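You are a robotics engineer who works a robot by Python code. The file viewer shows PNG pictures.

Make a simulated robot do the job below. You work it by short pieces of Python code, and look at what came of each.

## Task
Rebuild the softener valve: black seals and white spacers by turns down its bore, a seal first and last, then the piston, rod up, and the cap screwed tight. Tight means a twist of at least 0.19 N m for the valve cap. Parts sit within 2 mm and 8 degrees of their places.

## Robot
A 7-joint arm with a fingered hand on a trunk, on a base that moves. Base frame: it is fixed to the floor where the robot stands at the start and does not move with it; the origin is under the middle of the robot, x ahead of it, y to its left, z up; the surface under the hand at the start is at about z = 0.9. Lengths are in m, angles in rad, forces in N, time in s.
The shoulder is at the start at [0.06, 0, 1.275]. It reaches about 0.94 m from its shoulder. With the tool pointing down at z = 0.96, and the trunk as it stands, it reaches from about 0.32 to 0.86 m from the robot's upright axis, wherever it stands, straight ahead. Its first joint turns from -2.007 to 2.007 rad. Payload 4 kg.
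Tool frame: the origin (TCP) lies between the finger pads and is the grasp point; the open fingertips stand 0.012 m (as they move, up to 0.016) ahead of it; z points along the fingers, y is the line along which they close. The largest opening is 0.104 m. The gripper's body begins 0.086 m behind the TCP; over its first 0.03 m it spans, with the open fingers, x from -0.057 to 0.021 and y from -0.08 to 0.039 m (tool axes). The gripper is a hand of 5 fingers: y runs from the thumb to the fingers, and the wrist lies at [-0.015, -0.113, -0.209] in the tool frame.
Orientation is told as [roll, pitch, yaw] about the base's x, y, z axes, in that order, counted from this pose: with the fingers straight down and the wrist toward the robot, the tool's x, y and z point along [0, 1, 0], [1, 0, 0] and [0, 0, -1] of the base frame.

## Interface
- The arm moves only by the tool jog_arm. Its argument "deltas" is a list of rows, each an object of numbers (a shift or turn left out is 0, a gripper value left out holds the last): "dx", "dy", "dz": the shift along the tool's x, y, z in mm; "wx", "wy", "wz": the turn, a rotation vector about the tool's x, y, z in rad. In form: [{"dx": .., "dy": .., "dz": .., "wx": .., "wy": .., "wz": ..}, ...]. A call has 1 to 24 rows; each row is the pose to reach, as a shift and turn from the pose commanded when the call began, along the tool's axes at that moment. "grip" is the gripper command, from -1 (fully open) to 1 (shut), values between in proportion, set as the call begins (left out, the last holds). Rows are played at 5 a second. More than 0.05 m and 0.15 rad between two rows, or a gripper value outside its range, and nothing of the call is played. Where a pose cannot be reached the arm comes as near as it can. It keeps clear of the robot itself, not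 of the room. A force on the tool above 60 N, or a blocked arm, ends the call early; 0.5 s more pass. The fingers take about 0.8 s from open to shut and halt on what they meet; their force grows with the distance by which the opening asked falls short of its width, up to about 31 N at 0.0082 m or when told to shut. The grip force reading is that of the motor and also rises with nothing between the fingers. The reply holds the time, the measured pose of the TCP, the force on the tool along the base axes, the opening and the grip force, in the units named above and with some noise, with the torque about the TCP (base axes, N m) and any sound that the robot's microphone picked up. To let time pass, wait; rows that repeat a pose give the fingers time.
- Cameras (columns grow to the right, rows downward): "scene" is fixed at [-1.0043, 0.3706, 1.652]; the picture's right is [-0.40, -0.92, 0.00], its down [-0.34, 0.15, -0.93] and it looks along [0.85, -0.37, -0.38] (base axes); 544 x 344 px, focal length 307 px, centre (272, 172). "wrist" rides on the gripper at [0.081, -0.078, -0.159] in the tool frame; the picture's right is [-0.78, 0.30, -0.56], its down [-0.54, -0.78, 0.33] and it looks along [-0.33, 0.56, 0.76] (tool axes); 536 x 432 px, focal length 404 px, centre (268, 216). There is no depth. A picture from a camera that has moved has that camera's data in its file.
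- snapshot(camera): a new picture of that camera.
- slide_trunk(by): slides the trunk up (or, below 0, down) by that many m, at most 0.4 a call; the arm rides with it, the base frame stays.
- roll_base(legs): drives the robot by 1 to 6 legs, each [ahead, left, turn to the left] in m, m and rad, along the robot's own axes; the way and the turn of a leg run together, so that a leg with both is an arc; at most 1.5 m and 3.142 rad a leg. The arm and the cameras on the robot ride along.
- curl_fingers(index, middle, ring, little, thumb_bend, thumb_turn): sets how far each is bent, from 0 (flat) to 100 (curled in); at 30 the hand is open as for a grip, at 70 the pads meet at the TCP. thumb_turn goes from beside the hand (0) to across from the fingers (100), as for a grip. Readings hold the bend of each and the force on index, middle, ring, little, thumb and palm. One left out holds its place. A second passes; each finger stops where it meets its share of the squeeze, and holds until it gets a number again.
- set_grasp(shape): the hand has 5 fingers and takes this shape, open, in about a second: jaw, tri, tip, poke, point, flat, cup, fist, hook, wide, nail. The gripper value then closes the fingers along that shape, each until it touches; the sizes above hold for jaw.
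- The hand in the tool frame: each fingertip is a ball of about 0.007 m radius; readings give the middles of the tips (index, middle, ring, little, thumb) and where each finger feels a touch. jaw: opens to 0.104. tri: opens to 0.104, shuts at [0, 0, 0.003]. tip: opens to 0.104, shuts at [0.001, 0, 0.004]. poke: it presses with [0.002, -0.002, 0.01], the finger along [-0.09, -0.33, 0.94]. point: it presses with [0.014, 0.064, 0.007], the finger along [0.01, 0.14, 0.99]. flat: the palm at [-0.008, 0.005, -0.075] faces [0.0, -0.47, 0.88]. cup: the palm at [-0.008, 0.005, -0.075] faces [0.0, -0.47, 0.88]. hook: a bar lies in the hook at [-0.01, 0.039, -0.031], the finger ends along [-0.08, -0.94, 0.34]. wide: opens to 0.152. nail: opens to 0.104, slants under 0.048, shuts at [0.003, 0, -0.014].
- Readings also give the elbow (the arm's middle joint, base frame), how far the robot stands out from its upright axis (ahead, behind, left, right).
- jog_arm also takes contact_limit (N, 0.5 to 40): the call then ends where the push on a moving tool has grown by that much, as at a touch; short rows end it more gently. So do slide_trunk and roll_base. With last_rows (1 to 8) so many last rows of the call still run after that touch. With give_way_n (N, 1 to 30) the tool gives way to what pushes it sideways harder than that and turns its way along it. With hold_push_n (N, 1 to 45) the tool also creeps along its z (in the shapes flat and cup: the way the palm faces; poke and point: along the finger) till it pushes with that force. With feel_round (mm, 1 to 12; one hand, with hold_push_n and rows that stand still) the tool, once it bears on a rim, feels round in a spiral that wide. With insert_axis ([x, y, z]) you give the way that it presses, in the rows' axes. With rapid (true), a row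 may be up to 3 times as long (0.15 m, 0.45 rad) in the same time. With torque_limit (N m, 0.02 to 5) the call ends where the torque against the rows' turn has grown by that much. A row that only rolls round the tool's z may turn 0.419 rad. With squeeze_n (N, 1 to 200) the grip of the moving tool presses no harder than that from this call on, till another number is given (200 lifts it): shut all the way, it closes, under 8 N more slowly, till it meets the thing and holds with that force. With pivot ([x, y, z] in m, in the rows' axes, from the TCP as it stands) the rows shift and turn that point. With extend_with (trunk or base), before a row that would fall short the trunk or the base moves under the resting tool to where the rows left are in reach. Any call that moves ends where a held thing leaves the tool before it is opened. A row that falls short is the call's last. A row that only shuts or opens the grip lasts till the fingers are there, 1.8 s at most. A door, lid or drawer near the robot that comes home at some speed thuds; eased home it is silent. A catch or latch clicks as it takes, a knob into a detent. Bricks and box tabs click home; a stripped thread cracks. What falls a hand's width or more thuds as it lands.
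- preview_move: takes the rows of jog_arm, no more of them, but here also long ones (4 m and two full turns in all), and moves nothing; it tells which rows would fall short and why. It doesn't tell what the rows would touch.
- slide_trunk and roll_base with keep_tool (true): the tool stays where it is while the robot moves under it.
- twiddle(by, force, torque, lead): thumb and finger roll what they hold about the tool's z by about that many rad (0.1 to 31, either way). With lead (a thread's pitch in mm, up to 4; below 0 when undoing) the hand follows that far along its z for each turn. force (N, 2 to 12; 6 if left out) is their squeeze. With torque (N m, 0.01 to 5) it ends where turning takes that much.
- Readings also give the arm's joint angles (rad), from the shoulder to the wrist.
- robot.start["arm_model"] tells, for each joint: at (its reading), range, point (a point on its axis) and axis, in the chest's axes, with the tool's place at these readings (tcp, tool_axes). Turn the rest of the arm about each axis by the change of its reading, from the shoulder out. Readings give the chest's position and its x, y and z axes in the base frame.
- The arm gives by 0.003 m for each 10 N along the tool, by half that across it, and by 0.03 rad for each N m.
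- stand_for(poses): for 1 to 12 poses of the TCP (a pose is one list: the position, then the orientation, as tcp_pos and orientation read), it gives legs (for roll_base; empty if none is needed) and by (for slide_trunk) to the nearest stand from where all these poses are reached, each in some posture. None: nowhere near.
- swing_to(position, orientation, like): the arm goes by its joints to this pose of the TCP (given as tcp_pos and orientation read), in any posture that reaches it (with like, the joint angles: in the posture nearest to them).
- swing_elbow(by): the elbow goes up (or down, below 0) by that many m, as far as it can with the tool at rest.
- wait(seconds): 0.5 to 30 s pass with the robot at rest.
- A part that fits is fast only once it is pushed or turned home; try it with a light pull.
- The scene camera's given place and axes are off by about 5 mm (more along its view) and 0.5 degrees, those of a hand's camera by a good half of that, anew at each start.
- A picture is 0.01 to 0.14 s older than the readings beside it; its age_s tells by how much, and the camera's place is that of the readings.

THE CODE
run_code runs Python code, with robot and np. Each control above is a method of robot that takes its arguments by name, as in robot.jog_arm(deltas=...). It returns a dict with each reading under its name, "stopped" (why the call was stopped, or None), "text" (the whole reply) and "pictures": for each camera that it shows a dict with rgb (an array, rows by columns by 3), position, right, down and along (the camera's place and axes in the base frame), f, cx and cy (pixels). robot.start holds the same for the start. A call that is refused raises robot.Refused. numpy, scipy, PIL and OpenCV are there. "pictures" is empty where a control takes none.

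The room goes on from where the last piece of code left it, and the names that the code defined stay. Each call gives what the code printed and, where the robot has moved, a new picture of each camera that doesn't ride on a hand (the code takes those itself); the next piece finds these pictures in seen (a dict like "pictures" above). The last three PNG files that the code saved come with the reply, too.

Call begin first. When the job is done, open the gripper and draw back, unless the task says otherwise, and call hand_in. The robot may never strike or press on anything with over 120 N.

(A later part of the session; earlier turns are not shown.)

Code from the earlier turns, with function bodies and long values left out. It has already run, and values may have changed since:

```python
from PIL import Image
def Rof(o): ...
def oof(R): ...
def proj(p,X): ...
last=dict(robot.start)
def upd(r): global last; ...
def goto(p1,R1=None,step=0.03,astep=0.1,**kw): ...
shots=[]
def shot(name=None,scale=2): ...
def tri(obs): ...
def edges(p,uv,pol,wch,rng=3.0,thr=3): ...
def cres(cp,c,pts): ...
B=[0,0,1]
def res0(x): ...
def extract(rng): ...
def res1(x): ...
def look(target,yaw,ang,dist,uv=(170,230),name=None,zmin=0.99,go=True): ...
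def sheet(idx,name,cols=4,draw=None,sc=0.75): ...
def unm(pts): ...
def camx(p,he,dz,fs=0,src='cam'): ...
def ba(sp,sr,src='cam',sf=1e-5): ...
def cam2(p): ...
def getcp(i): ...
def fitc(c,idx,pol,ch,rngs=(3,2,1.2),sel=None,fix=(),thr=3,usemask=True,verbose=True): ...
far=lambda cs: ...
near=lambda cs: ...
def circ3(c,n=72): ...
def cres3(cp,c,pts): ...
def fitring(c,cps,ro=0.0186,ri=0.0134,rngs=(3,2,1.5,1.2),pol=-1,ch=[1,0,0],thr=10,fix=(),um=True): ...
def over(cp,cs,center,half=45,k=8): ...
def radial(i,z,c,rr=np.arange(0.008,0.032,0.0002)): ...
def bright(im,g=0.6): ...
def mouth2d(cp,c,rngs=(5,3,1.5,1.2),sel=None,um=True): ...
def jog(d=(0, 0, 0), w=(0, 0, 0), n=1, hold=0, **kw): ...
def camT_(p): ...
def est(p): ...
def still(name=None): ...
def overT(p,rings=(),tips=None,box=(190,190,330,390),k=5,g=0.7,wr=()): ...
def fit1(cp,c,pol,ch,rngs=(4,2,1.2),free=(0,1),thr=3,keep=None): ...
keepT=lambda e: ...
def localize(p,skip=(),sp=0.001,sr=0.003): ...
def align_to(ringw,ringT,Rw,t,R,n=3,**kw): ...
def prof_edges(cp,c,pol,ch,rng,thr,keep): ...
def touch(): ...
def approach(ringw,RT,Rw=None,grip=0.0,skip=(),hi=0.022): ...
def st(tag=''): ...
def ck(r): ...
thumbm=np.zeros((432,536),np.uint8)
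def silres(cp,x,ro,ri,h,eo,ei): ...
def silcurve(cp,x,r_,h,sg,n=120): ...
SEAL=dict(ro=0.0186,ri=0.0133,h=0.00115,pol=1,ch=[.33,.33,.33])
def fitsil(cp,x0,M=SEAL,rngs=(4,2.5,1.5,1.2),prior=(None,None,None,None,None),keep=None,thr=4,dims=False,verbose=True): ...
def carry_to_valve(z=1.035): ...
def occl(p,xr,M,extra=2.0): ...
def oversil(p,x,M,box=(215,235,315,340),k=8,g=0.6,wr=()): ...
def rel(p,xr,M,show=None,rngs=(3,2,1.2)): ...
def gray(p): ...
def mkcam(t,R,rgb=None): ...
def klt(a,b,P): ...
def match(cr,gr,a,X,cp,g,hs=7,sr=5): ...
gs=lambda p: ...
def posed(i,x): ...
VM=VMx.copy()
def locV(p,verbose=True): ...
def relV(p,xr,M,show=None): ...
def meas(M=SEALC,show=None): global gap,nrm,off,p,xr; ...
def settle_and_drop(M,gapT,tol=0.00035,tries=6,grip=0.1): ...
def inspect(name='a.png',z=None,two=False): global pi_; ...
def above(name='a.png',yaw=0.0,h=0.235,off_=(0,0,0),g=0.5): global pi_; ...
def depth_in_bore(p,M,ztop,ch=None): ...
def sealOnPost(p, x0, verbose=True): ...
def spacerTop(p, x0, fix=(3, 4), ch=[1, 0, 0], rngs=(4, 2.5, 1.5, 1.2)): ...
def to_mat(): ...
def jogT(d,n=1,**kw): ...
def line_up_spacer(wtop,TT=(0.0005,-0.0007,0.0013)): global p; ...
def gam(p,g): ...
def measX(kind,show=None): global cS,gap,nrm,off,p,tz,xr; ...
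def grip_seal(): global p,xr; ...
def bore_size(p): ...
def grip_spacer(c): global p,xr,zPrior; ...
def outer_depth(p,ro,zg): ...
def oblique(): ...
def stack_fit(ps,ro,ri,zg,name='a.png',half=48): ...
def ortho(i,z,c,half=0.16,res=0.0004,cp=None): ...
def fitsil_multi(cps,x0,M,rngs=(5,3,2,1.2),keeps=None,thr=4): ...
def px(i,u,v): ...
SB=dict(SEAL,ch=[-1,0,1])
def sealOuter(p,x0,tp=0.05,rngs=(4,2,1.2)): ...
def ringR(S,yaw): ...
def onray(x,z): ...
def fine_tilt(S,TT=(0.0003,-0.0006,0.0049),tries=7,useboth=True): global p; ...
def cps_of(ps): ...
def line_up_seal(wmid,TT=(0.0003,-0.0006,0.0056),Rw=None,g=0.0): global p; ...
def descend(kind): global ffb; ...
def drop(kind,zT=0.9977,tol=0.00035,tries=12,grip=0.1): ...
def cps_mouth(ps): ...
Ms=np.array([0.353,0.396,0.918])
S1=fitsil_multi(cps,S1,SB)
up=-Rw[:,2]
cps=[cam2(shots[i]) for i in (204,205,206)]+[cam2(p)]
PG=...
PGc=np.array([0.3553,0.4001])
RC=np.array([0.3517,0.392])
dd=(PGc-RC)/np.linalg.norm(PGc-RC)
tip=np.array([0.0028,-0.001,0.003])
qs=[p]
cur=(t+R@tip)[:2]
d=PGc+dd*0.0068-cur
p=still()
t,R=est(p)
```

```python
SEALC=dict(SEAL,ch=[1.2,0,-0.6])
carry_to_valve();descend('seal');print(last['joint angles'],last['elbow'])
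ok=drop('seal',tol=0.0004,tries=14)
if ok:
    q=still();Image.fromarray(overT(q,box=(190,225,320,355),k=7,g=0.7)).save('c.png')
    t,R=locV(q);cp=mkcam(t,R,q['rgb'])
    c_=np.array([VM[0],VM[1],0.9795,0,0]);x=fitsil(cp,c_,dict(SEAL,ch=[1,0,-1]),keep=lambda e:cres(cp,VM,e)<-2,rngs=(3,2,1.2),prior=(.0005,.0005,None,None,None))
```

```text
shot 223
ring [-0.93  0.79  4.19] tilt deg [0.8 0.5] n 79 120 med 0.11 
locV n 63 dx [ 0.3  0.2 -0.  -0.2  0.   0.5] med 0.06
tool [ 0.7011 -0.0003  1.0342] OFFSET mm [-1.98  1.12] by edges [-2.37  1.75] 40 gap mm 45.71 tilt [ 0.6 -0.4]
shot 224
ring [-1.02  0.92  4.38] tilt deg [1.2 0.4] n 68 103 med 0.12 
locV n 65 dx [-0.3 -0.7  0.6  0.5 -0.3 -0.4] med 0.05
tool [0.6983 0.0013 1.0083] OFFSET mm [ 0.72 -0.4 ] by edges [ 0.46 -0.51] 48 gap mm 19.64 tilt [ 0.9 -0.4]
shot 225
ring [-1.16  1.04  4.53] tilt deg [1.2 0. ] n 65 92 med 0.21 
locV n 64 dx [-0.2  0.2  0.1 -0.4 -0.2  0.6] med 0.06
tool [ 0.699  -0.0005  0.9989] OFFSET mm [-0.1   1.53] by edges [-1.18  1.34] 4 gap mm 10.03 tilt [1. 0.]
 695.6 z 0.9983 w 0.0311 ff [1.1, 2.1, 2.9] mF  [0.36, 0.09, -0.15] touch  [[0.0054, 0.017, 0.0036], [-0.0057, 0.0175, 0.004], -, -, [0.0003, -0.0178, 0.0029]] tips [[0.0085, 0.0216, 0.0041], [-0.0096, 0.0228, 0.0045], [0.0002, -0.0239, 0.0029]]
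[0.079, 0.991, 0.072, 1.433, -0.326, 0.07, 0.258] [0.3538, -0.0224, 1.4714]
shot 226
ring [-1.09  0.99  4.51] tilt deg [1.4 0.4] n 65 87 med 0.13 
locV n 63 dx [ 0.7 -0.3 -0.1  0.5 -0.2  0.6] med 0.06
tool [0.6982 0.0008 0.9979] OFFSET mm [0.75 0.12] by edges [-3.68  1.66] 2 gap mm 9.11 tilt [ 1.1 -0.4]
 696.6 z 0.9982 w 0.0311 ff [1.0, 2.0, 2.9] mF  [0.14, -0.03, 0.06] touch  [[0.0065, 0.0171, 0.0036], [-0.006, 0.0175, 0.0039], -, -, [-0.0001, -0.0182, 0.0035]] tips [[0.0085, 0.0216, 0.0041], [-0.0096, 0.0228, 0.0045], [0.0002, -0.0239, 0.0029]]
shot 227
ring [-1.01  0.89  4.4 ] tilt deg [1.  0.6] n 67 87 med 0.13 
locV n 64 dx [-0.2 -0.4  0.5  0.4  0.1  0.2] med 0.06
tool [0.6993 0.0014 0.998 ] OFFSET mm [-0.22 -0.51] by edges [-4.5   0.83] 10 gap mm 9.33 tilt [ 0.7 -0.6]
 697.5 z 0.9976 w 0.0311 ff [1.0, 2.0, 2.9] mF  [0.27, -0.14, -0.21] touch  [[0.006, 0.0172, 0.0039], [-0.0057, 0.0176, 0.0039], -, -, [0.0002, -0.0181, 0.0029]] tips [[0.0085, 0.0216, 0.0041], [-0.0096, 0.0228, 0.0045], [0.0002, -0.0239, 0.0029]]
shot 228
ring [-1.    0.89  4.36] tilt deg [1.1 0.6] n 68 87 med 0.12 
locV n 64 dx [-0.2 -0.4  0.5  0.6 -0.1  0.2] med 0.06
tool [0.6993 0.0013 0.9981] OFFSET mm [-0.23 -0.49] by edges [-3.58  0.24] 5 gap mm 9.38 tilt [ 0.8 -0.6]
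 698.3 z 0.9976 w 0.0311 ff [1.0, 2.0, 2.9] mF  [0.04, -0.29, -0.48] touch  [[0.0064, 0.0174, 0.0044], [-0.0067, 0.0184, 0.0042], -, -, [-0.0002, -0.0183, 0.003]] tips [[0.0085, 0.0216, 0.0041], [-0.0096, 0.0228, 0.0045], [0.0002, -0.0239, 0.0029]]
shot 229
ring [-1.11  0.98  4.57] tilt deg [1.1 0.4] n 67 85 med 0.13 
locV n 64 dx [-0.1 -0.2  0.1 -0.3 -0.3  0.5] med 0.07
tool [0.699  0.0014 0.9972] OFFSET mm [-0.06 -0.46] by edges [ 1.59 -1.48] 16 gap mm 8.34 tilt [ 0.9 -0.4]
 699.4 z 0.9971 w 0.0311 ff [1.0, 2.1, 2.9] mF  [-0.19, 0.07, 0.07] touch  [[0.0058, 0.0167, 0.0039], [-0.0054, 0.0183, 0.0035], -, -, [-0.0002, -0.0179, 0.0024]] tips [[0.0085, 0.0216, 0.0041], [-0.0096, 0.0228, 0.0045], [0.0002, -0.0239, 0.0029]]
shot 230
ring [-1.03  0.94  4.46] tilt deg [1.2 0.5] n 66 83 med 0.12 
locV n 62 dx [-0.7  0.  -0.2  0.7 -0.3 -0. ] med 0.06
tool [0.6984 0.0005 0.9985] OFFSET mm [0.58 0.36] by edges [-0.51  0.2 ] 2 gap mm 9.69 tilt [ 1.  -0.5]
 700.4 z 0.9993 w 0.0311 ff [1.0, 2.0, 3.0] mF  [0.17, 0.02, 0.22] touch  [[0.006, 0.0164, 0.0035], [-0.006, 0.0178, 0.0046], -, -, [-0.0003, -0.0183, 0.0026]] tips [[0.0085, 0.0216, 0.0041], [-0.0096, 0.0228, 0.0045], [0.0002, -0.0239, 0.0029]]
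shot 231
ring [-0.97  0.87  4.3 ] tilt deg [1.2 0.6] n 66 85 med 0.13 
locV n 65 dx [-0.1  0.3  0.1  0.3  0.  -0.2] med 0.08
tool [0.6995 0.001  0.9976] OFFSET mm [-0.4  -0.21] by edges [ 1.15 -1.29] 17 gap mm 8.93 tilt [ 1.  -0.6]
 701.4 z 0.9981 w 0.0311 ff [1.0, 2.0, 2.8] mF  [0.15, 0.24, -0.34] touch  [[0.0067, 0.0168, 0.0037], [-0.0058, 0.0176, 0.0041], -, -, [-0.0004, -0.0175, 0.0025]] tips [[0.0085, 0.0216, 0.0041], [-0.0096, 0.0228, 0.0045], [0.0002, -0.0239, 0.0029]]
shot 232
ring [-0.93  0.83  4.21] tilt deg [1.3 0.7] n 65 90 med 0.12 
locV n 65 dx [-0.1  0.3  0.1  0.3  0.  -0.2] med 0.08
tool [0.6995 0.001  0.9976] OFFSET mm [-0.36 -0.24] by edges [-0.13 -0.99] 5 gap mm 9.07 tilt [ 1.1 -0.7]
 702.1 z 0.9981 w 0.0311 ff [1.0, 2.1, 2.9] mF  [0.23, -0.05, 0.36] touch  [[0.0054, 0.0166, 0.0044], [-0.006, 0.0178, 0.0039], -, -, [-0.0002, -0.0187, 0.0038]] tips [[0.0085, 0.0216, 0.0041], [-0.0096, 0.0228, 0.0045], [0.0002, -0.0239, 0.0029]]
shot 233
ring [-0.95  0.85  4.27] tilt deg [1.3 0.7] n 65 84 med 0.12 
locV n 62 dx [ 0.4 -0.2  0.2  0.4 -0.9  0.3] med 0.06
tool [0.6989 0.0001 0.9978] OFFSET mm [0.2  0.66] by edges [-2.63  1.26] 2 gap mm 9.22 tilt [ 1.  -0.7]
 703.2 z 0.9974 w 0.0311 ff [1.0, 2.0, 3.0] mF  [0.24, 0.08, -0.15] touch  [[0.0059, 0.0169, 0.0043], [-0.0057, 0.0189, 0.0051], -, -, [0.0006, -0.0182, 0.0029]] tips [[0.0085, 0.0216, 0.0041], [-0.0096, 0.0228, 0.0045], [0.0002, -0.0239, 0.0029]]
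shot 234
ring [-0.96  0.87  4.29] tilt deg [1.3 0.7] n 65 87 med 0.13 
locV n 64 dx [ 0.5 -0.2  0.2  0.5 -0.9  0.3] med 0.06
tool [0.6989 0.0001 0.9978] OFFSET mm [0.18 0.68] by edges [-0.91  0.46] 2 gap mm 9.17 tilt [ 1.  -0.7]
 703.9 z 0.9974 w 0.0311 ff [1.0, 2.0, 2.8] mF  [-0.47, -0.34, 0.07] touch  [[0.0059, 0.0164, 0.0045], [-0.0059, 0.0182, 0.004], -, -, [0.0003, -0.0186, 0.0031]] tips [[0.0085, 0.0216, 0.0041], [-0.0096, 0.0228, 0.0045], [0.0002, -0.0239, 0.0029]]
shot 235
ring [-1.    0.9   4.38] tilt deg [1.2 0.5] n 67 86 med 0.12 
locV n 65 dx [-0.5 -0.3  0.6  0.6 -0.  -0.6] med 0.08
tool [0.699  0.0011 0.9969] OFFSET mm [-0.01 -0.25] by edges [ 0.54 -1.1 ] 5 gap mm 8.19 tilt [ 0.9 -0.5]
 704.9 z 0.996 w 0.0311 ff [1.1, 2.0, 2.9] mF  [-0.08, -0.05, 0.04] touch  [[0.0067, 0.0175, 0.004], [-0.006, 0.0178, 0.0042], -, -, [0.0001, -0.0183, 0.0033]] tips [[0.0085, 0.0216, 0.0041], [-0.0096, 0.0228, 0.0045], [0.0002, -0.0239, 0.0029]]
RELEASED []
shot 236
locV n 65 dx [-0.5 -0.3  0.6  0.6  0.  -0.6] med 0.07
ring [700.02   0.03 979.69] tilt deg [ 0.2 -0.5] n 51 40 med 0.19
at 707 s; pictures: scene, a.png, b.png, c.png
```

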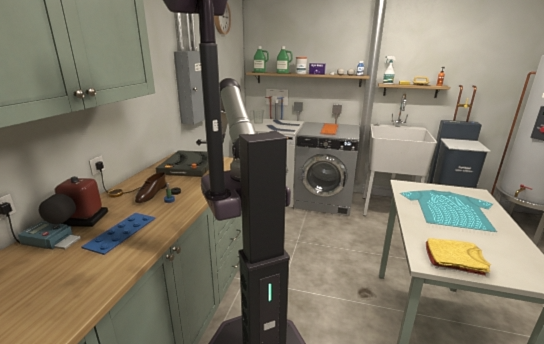

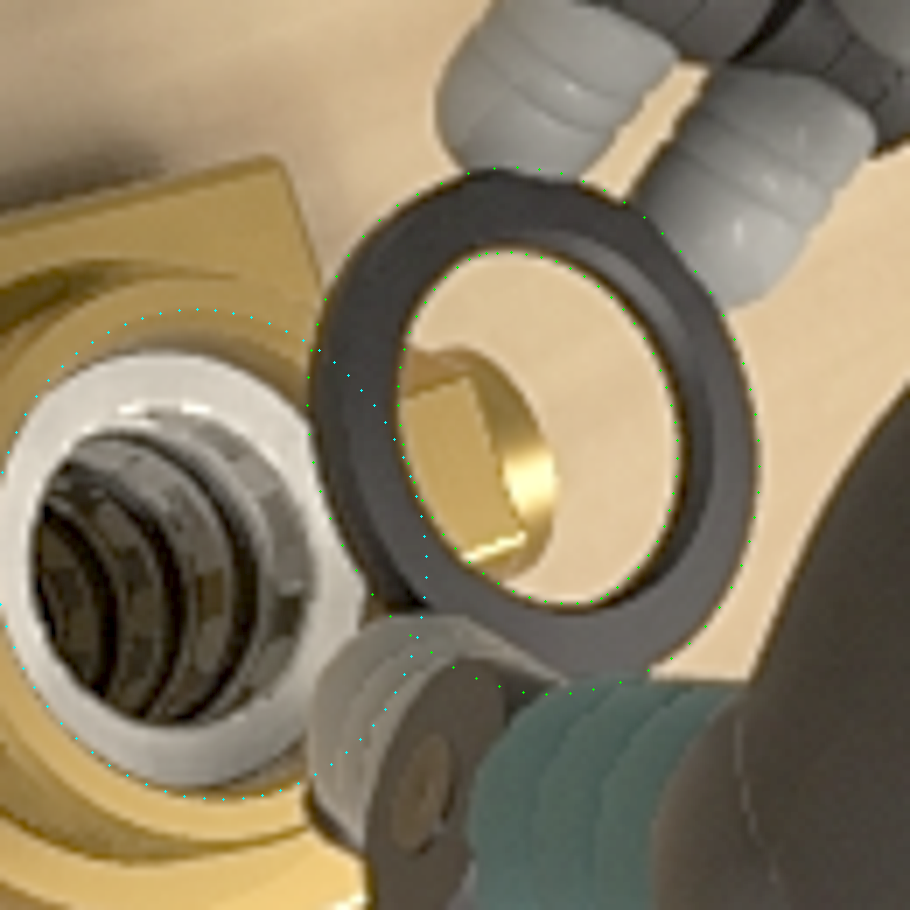

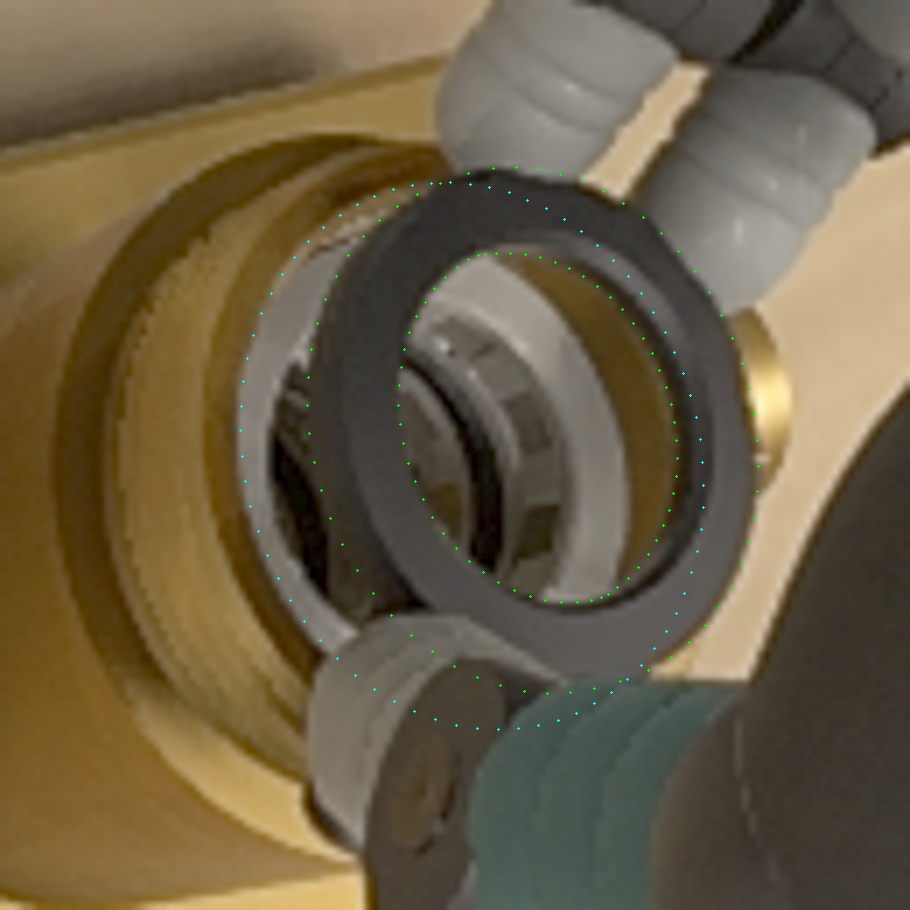

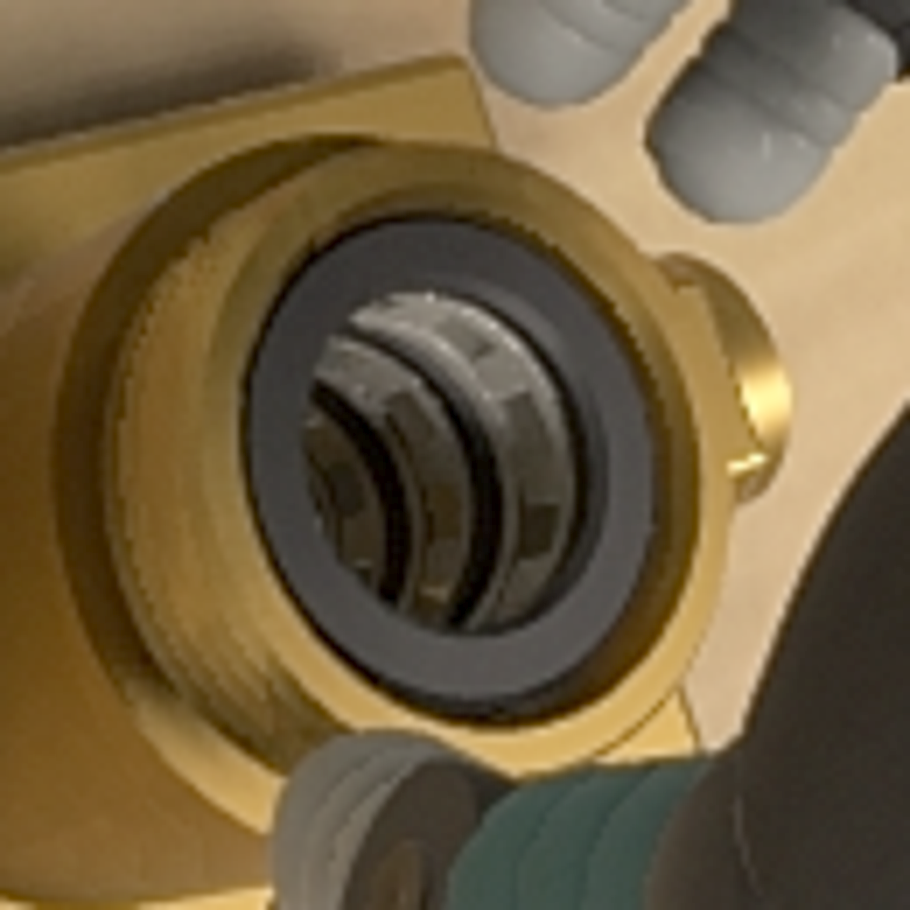

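```python
jog([0,0,0.06],n=4)
pidx=[27,28,29,30,7,1,207]
ROD=fitc([0.5175,0.279,0.9984,0.005],[27,28,29,30,7],-1,[0,0,1],sel=far,usemask=False,rngs=(3,2,1.2))
PT=fitc([0.5175,0.279,0.9664,0.012],[27,28,29,30,7],-1,[-1,1,0],sel=far,usemask=False,rngs=(3,2,1.2))
STD=fitc([0.5175,0.279,0.92,0.029],[27,28,29,30,7],-1,[-1,0,1],sel=far,usemask=False,rngs=(5,2,1.2))
CAP=fitc([0.602,0.236,0.924,0.027],[27,28,29,30,7],1,[1,0,0],sel=far,usemask=False,rngs=(6,3,1.2))
CAPB=fitc([*CAP[:2],0.904,CAP[3]],[27,28,29,30,7],1,[1,0,0],sel=near,usemask=False,rngs=(6,3,1.2))
ims=[bright(over(getcp(i),[ROD,PT,STD],[0.5175,0.279,0.95],half=70,k=4),0.7) for i in(28,30,207)]
ims2=[bright(over(getcp(i),[CAP,CAPB],CAP[:3],half=40,k=7),0.5) for i in(28,30,27)]
Image.fromarray(np.vstack([np.hstack(ims),np.hstack(ims2)])).save('a.png')
```

```text
[0.5155 0.2782 1.0027 0.0045] med 0.45 92
[0.517  0.2783 0.9651 0.0122] med 0.36 83
[0.5167 0.2784 0.9198 0.027 ] med 0.25 102
[0.6022 0.2357 0.9193 0.0277] med 0.22 152
[0.6025 0.2356 0.9006 0.029 ] med 0.28 154
at 708 s; pictures: scene, a.png
```

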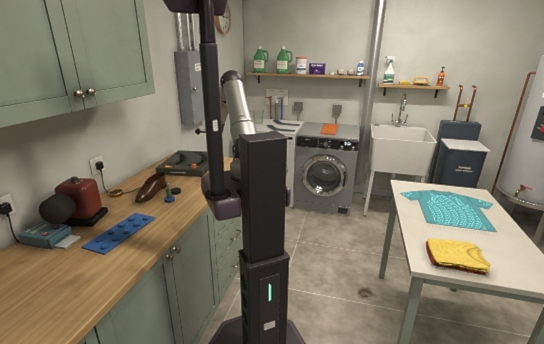

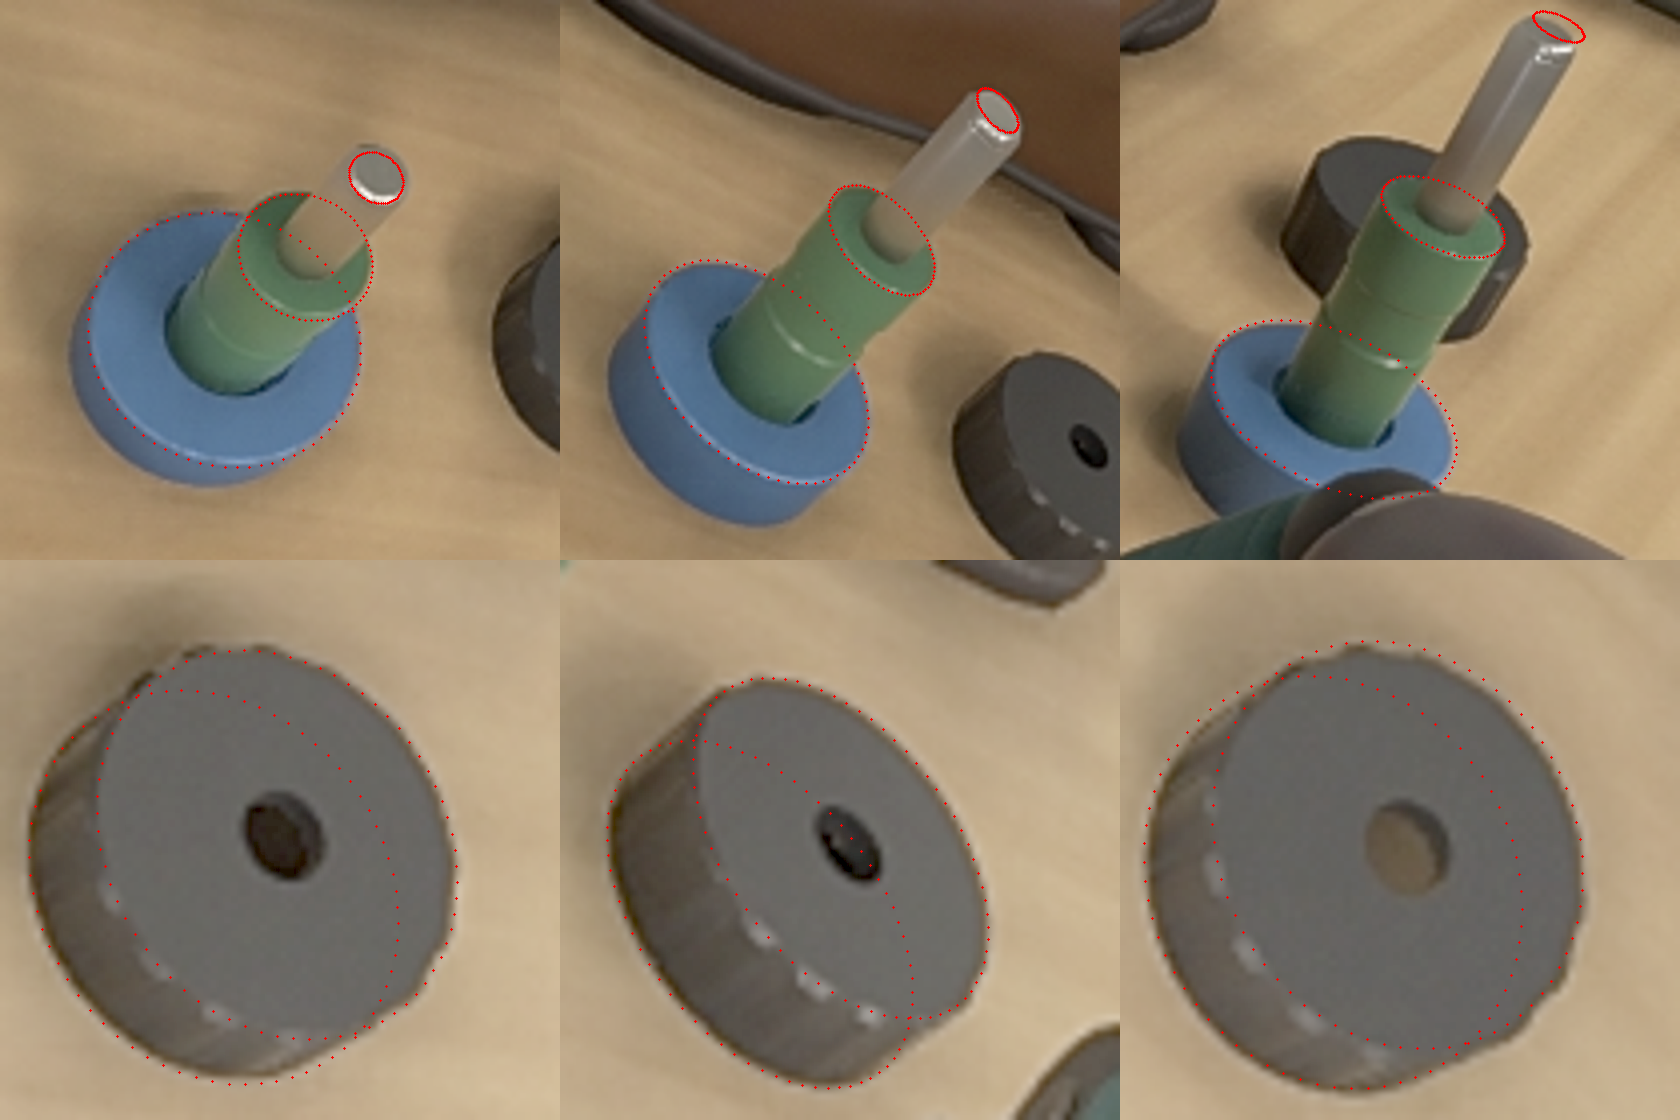

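```python
above('c.png',g=0.6);outer_depth(pi_,0.0185,0.979)
goto([0.62,0.08,1.09],Rof([0,0,0.3]));upd(robot.swing_elbow(by=0.3))
Rp=Rof([0,0,0.45]);PTw=np.array([0.517,0.2785,0.9655]);TTp=np.array([0.0003,0.0,-0.002])
goto(PTw-Rp@TTp+[0,0,0.11],Rp,grip=0.15);goto(PTw-Rp@TTp+[0,0,0.06],Rp,step=0.02)
p=still('b.png');t,R=est(p);pr=R.T@(PTw-t);print(pr*1000,oof(R),last['joint angles'])
GR=[-1,1,0]
c,n,m=fit1(camT_(p),np.r_[pr,0.0121],-1,GR);print(c,n,m)
Image.fromarray(overT(p,[c,np.r_[pr[:2],pr[2]-0.0345,0.0055],np.r_[pr[:2],pr[2]+0.0457,0.027]],box=(130,230,290,370),k=6,g=.8)).save('a.png')
```

```text
t 710.7 pos [0.7313, -0.056, 1.0352] ori [0.155, 0.258, 0.016] F [-0.7, 0.0, 0.0] M [0.02, -0.04, -0.02] w 0.0462 gf 0.1 ff [0.1, 0.1, 0.0, 0.0, 0.1, 0.0] stop None
shot 237
top ring: depth mm -3.4 xy [-0.3  0. ] 28 0.13
shot 238
[ 0.7232  0.5867 59.3426] [-0.0001 -0.0013  0.4509] [-0.539, 0.75, -0.005, 1.855, 0.396, -0.122, -0.323]
[0.0003 0.0004 0.0593 0.0121] 80 0.26
at 719 s; pictures: scene, c.png, b.png, a.png
```

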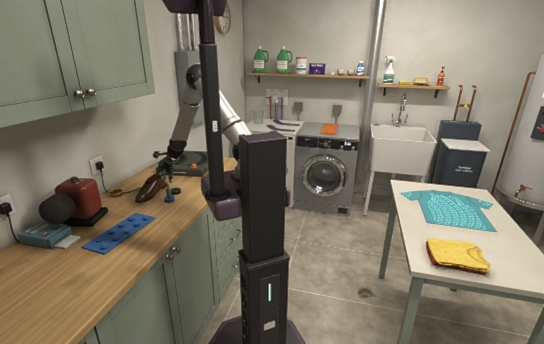

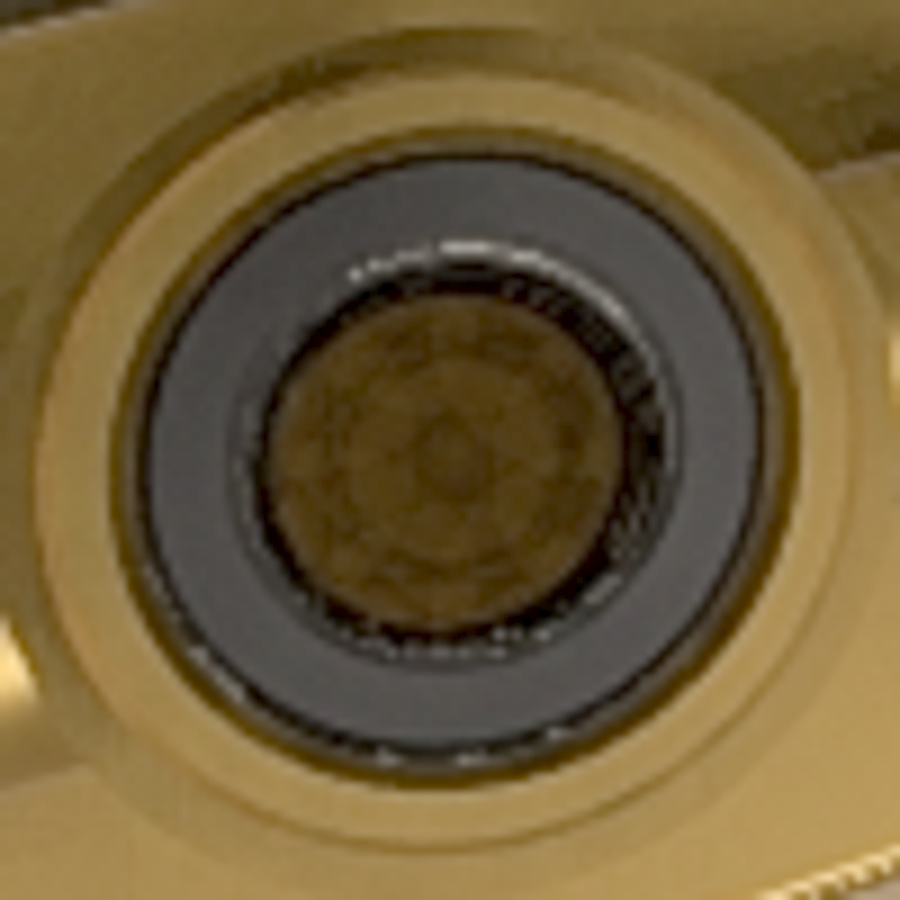

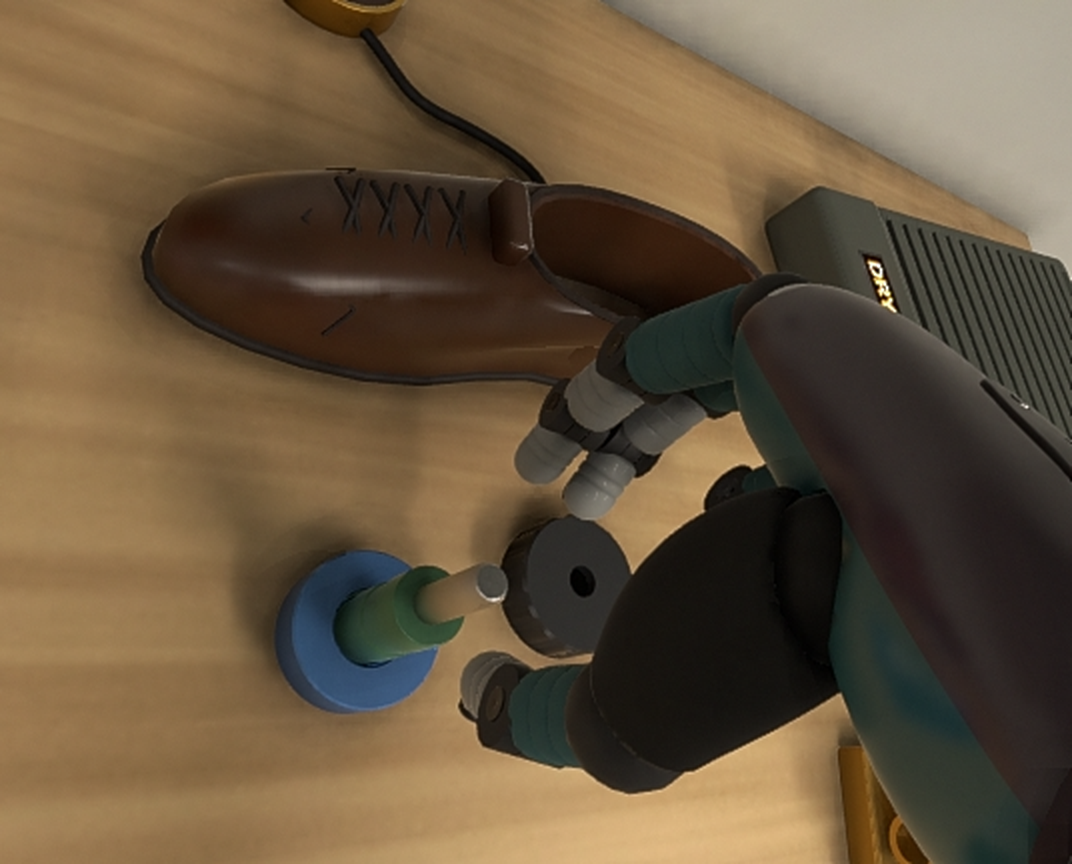

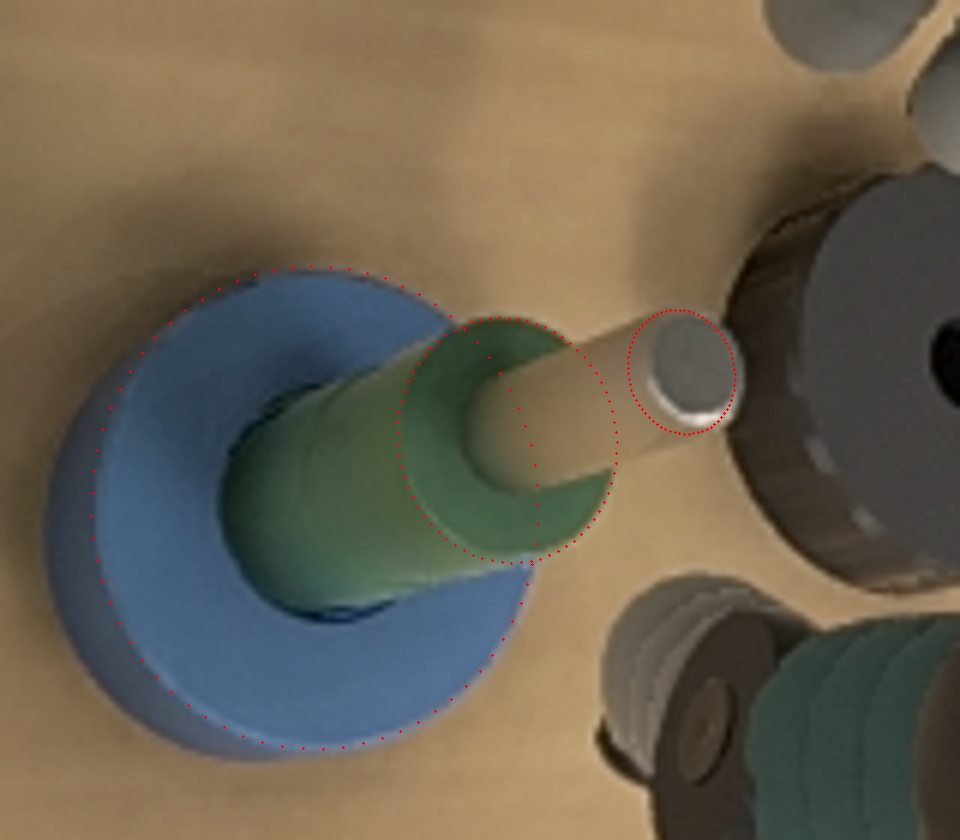

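```python
ck(jogT(c[:3]-TTp,n=8,contact_limit=4))
for k in range(4):
    p=still();t,R=est(p);pr=R.T@(PTw-t);c,n,m=fit1(camT_(p),np.r_[pr,0.0121],-1,GR);print(pr*1000,c*1000,n,m,oof(R))
    d=c[:3]-TTp
    if np.abs(d[:2]).max()<0.0006 and abs(d[2])<0.0012:break
    ck(jogT(d*0.75,contact_limit=4))
pa=p;ca=c
jog(grip=1,squeeze_n=7,hold=3);st('closed');pb=shot();cb,n,m=fit1(camT_(pb),ca,-1,GR);print(cb*1000,n,m)
Image.fromarray(np.hstack([overT(q,[c_,np.r_[c_[:2],c_[2]-0.0355,0.0055],np.r_[pr[:2],pr[2]+0.0457,0.027]],box=(160,220,340,370),k=5,g=.8) for q,c_ in((pa,ca),(pb,cb))])).save('a.png')
```

```text
shot 239
[-0.6599 -0.6131 -4.1399] [-0.1626 -0.0381 -4.1399 12.1   ] 56 0.26 [ 0.     -0.0025  0.4502]
shot 240
[ 0.0313  0.252  -2.7334] [ 0.664  -0.221  -2.7334 12.1   ] 67 0.37 [-0.0012 -0.0018  0.4505]
closed 725.6 z 0.9629 w 0.0173 ff [3.4, 3.7, 6.4] mF  [-0.12, 0.07, 0.0] touch  [[0.0064, 0.01, 0.004], [-0.0067, 0.0085, 0.0033], -, -, [0.0, -0.0127, 0.0032]] tips [[0.0086, 0.0141, 0.0039], [-0.0091, 0.0132, 0.0044], [-0.0008, -0.0192, 0.0033]]
shot 241
[ 0.5695 -0.7185 -2.7334 12.1   ] 56 0.18
at 726 s; pictures: scene, a.png
```

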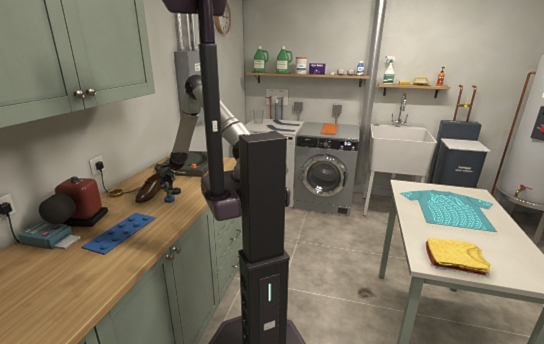

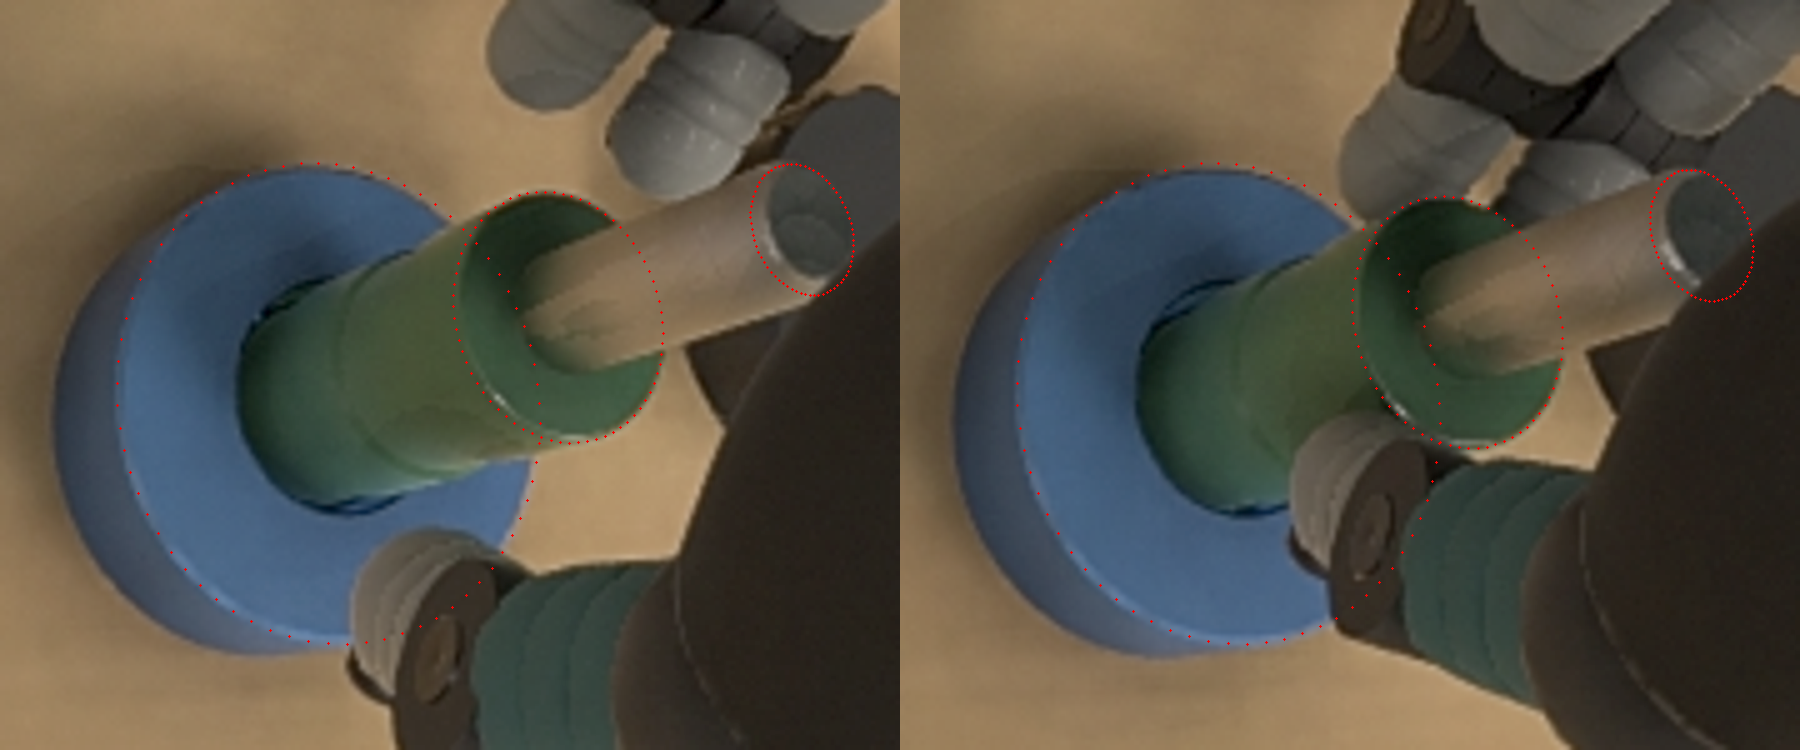

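```python
ck(jog([0,0,0.010],n=4));p=still();st();qs=[p]
ck(jog([0,0,0.02],n=5));p=still();st();qs.append(p)
ck(jog([0,0,0.075],n=6));upd(robot.wait(seconds=1.5));p=shot('b.png');st();qs.append(p)
Image.fromarray(np.hstack([overT(q,[cb,np.r_[cb[:2],cb[2]-0.0355,0.0055],np.r_[cb[:2],cb[2]+0.062,0.0121]],box=(160,220,340,370),k=3,g=.8) for q in qs])).save('a.png')
Image.fromarray(overT(p,[cb,np.r_[cb[:2],cb[2]-0.0355,0.0055],np.r_[cb[:2],cb[2]+0.062,0.0121]],box=(170,240,340,350),k=8,g=.8)).save('c.png')
```

```text
shot 242
 727.6 z 0.974 w 0.0173 ff [3.2, 3.7, 6.1] mF  [0.34, -0.11, -1.53] touch  [[0.006, 0.0098, 0.0041], [-0.0067, 0.0095, 0.003], -, -, [0.0001, -0.0126, 0.0031]] tips [[0.0086, 0.0141, 0.0039], [-0.0091, 0.0132, 0.0044], [-0.0008, -0.0192, 0.0033]]
shot 243
 729.4 z 0.9938 w 0.0173 ff [3.4, 3.7, 6.2] mF  [-0.05, -0.08, -1.47] touch  [[0.0064, 0.0101, 0.0043], [-0.0068, 0.0097, 0.0039], -, -, [0.0003, -0.0125, 0.0031]] tips [[0.0086, 0.0141, 0.0039], [-0.0091, 0.0132, 0.0044], [-0.0008, -0.0192, 0.0033]]
shot 244
 732.6 z 1.0678 w 0.0173 ff [3.3, 3.7, 6.2] mF  [-0.21, 0.12, -1.27] touch  [[0.0057, 0.0107, 0.004], [-0.0066, 0.0101, 0.0038], -, -, [0.0004, -0.0131, 0.0027]] tips [[0.0086, 0.0141, 0.0039], [-0.0091, 0.0132, 0.0044], [-0.0008, -0.0192, 0.0033]]
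at 733 s; pictures: scene, b.png, a.png, c.png
```

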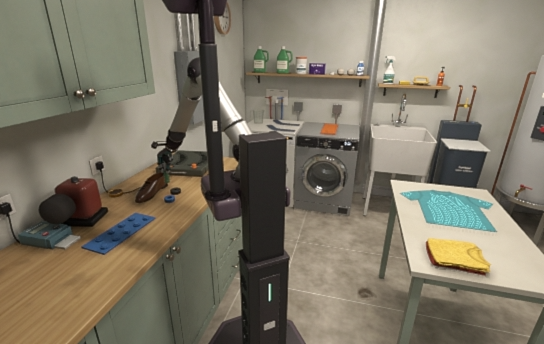

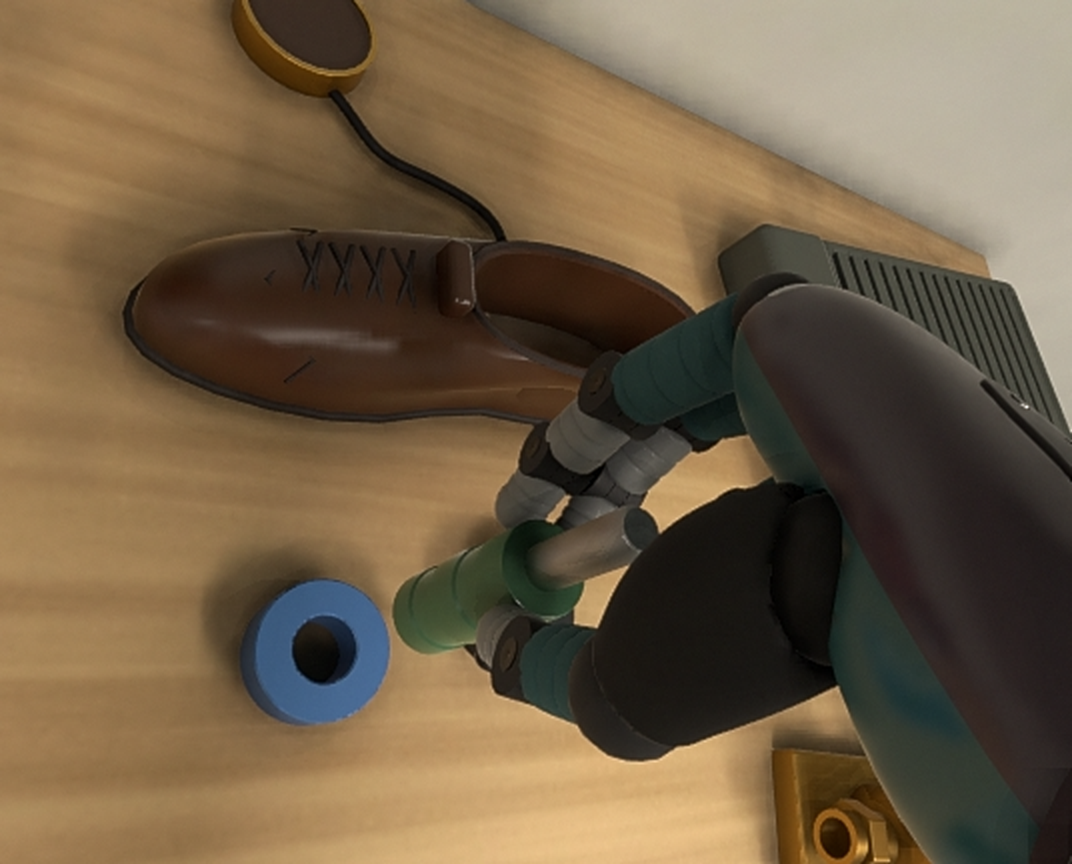

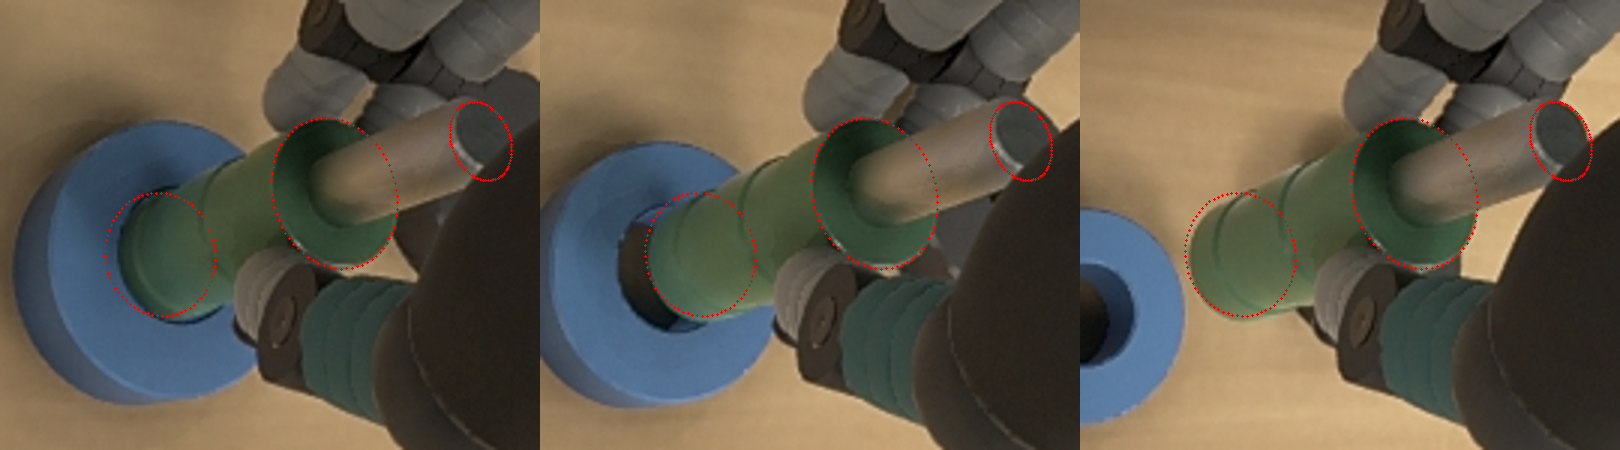

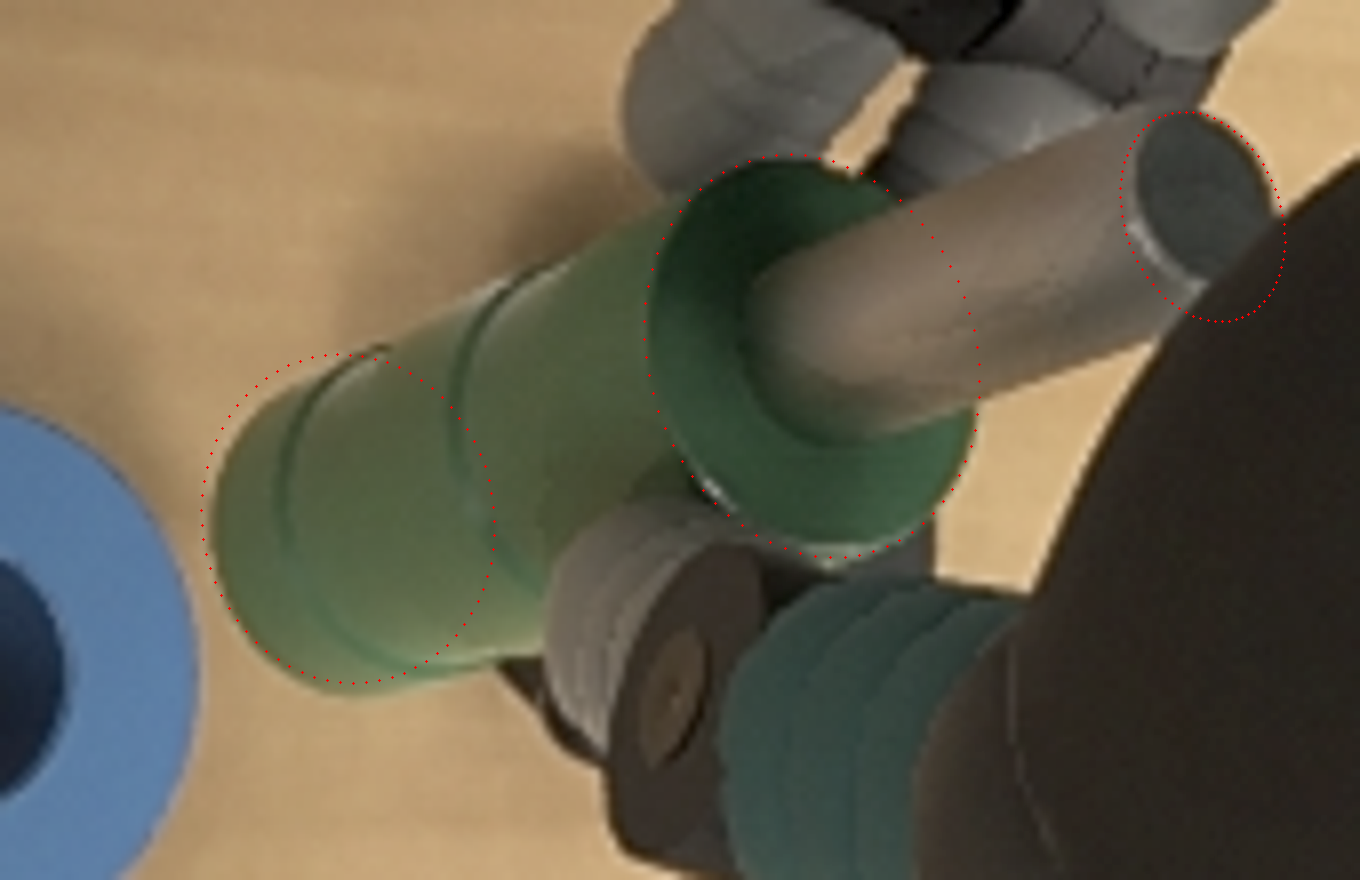

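```python
def rodtop(q,c0):
    cp=camT_(q);keep=lambda e:(e[:,0]+e[:,1]*0.9<328+266*0.9-3)
    return fit1(cp,c0,1,[1,0,0],rngs=(2.5,1.5,1.2),keep=keep)
def bodytop(q,c0): 
    cp=camT_(q);u=proj(cp,c0[:3])
    keep=lambda e:(thumbm[e[:,1].astype(int),e[:,0].astype(int)]==0)&(np.abs((e-u)@np.array([0.45,0.89]))>13)
    return fit1(cp,c0,1,[1,0,0],rngs=(2,1.5,1.2),keep=keep),fit1(cp,c0,1,[0,1,0],rngs=(2,1.5,1.2),keep=lambda e:(e[:,0]<u[0]-8)&(e[:,1]<u[1]+8))
for q in(pa,pb,qs[0],qs[1],qs[2]):
    r_=rodtop(q,np.r_[cb[:2],cb[2]-0.0365,0.0044]);b_=bodytop(q,np.r_[cb[:3],0.0118]);print('rod',(r_[0]*1000).round(2),r_[1:],'top',(b_[0][0]*1000).round(2),b_[0][1:],(b_[1][0]*1000).round(2),b_[1][1:])
def bottom(q,c0,free=(0,1),ch=[1,-1,0]):
    cp=camT_(q);u=proj(cp,c0[:3])
    return fit1(cp,c0,1,ch,rngs=(4,2,1.2),free=free,keep=lambda e:((e-u)@np.array([-0.93,0.37]))>1)
for L in(0.058,0.060,0.062,0.064):
    b_=bottom(qs[2],np.r_[cb[:2],cb[2]+L,0.012],free=(0,1,3));print(L,(b_[0]*1000).round(2),b_[1:])
ims=[bright(np.array(Image.fromarray(q['rgb']).crop((240,240,340,320)).resize((800,640),Image.BICUBIC)),.7) for q in(pa,qs[2])]
Image.fromarray(np.hstack(ims)).save('a.png')
```

```text
rod [  0.99   0.05 -39.23   4.4 ] (40, 0.13) top [ 0.36  0.16 -2.73 11.8 ] (74, 0.26) [ 0.44  0.39 -2.73 11.8 ] (24, 0.13)
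rod [  0.84  -0.58 -39.23   4.4 ] (60, 0.11) top [ 0.2  -0.43 -2.73 11.8 ] (70, 0.37) [ 0.32 -0.21 -2.73 11.8 ] (26, 0.11)
rod [  1.64  -0.31 -39.23   4.4 ] (53, 0.12) top [ 0.69 -0.65 -2.73 11.8 ] (60, 0.26) [ 0.7  -0.52 -2.73 11.8 ] (27, 0.09)
rod [  1.64  -0.32 -39.23   4.4 ] (53, 0.13) top [ 0.7  -0.29 -2.73 11.8 ] (68, 0.21) [ 0.7  -0.55 -2.73 11.8 ] (28, 0.09)
rod [  1.68  -0.32 -39.23   4.4 ] (77, 0.12) top [ 0.61 -0.31 -2.73 11.8 ] (70, 0.3) [ 0.7  -0.6  -2.73 11.8 ] (30, 0.09)
0.058 [ 1.03 -3.03 55.27 11.6 ] (64, 0.09)
0.06 [ 0.29 -2.32 57.27 11.69] (61, 0.09)
0.062 [-0.48 -1.59 59.27 11.8 ] (58, 0.09)
0.064 [-1.24 -0.84 61.27 11.91] (54, 0.1)
at 733 s; pictures: a.png
```

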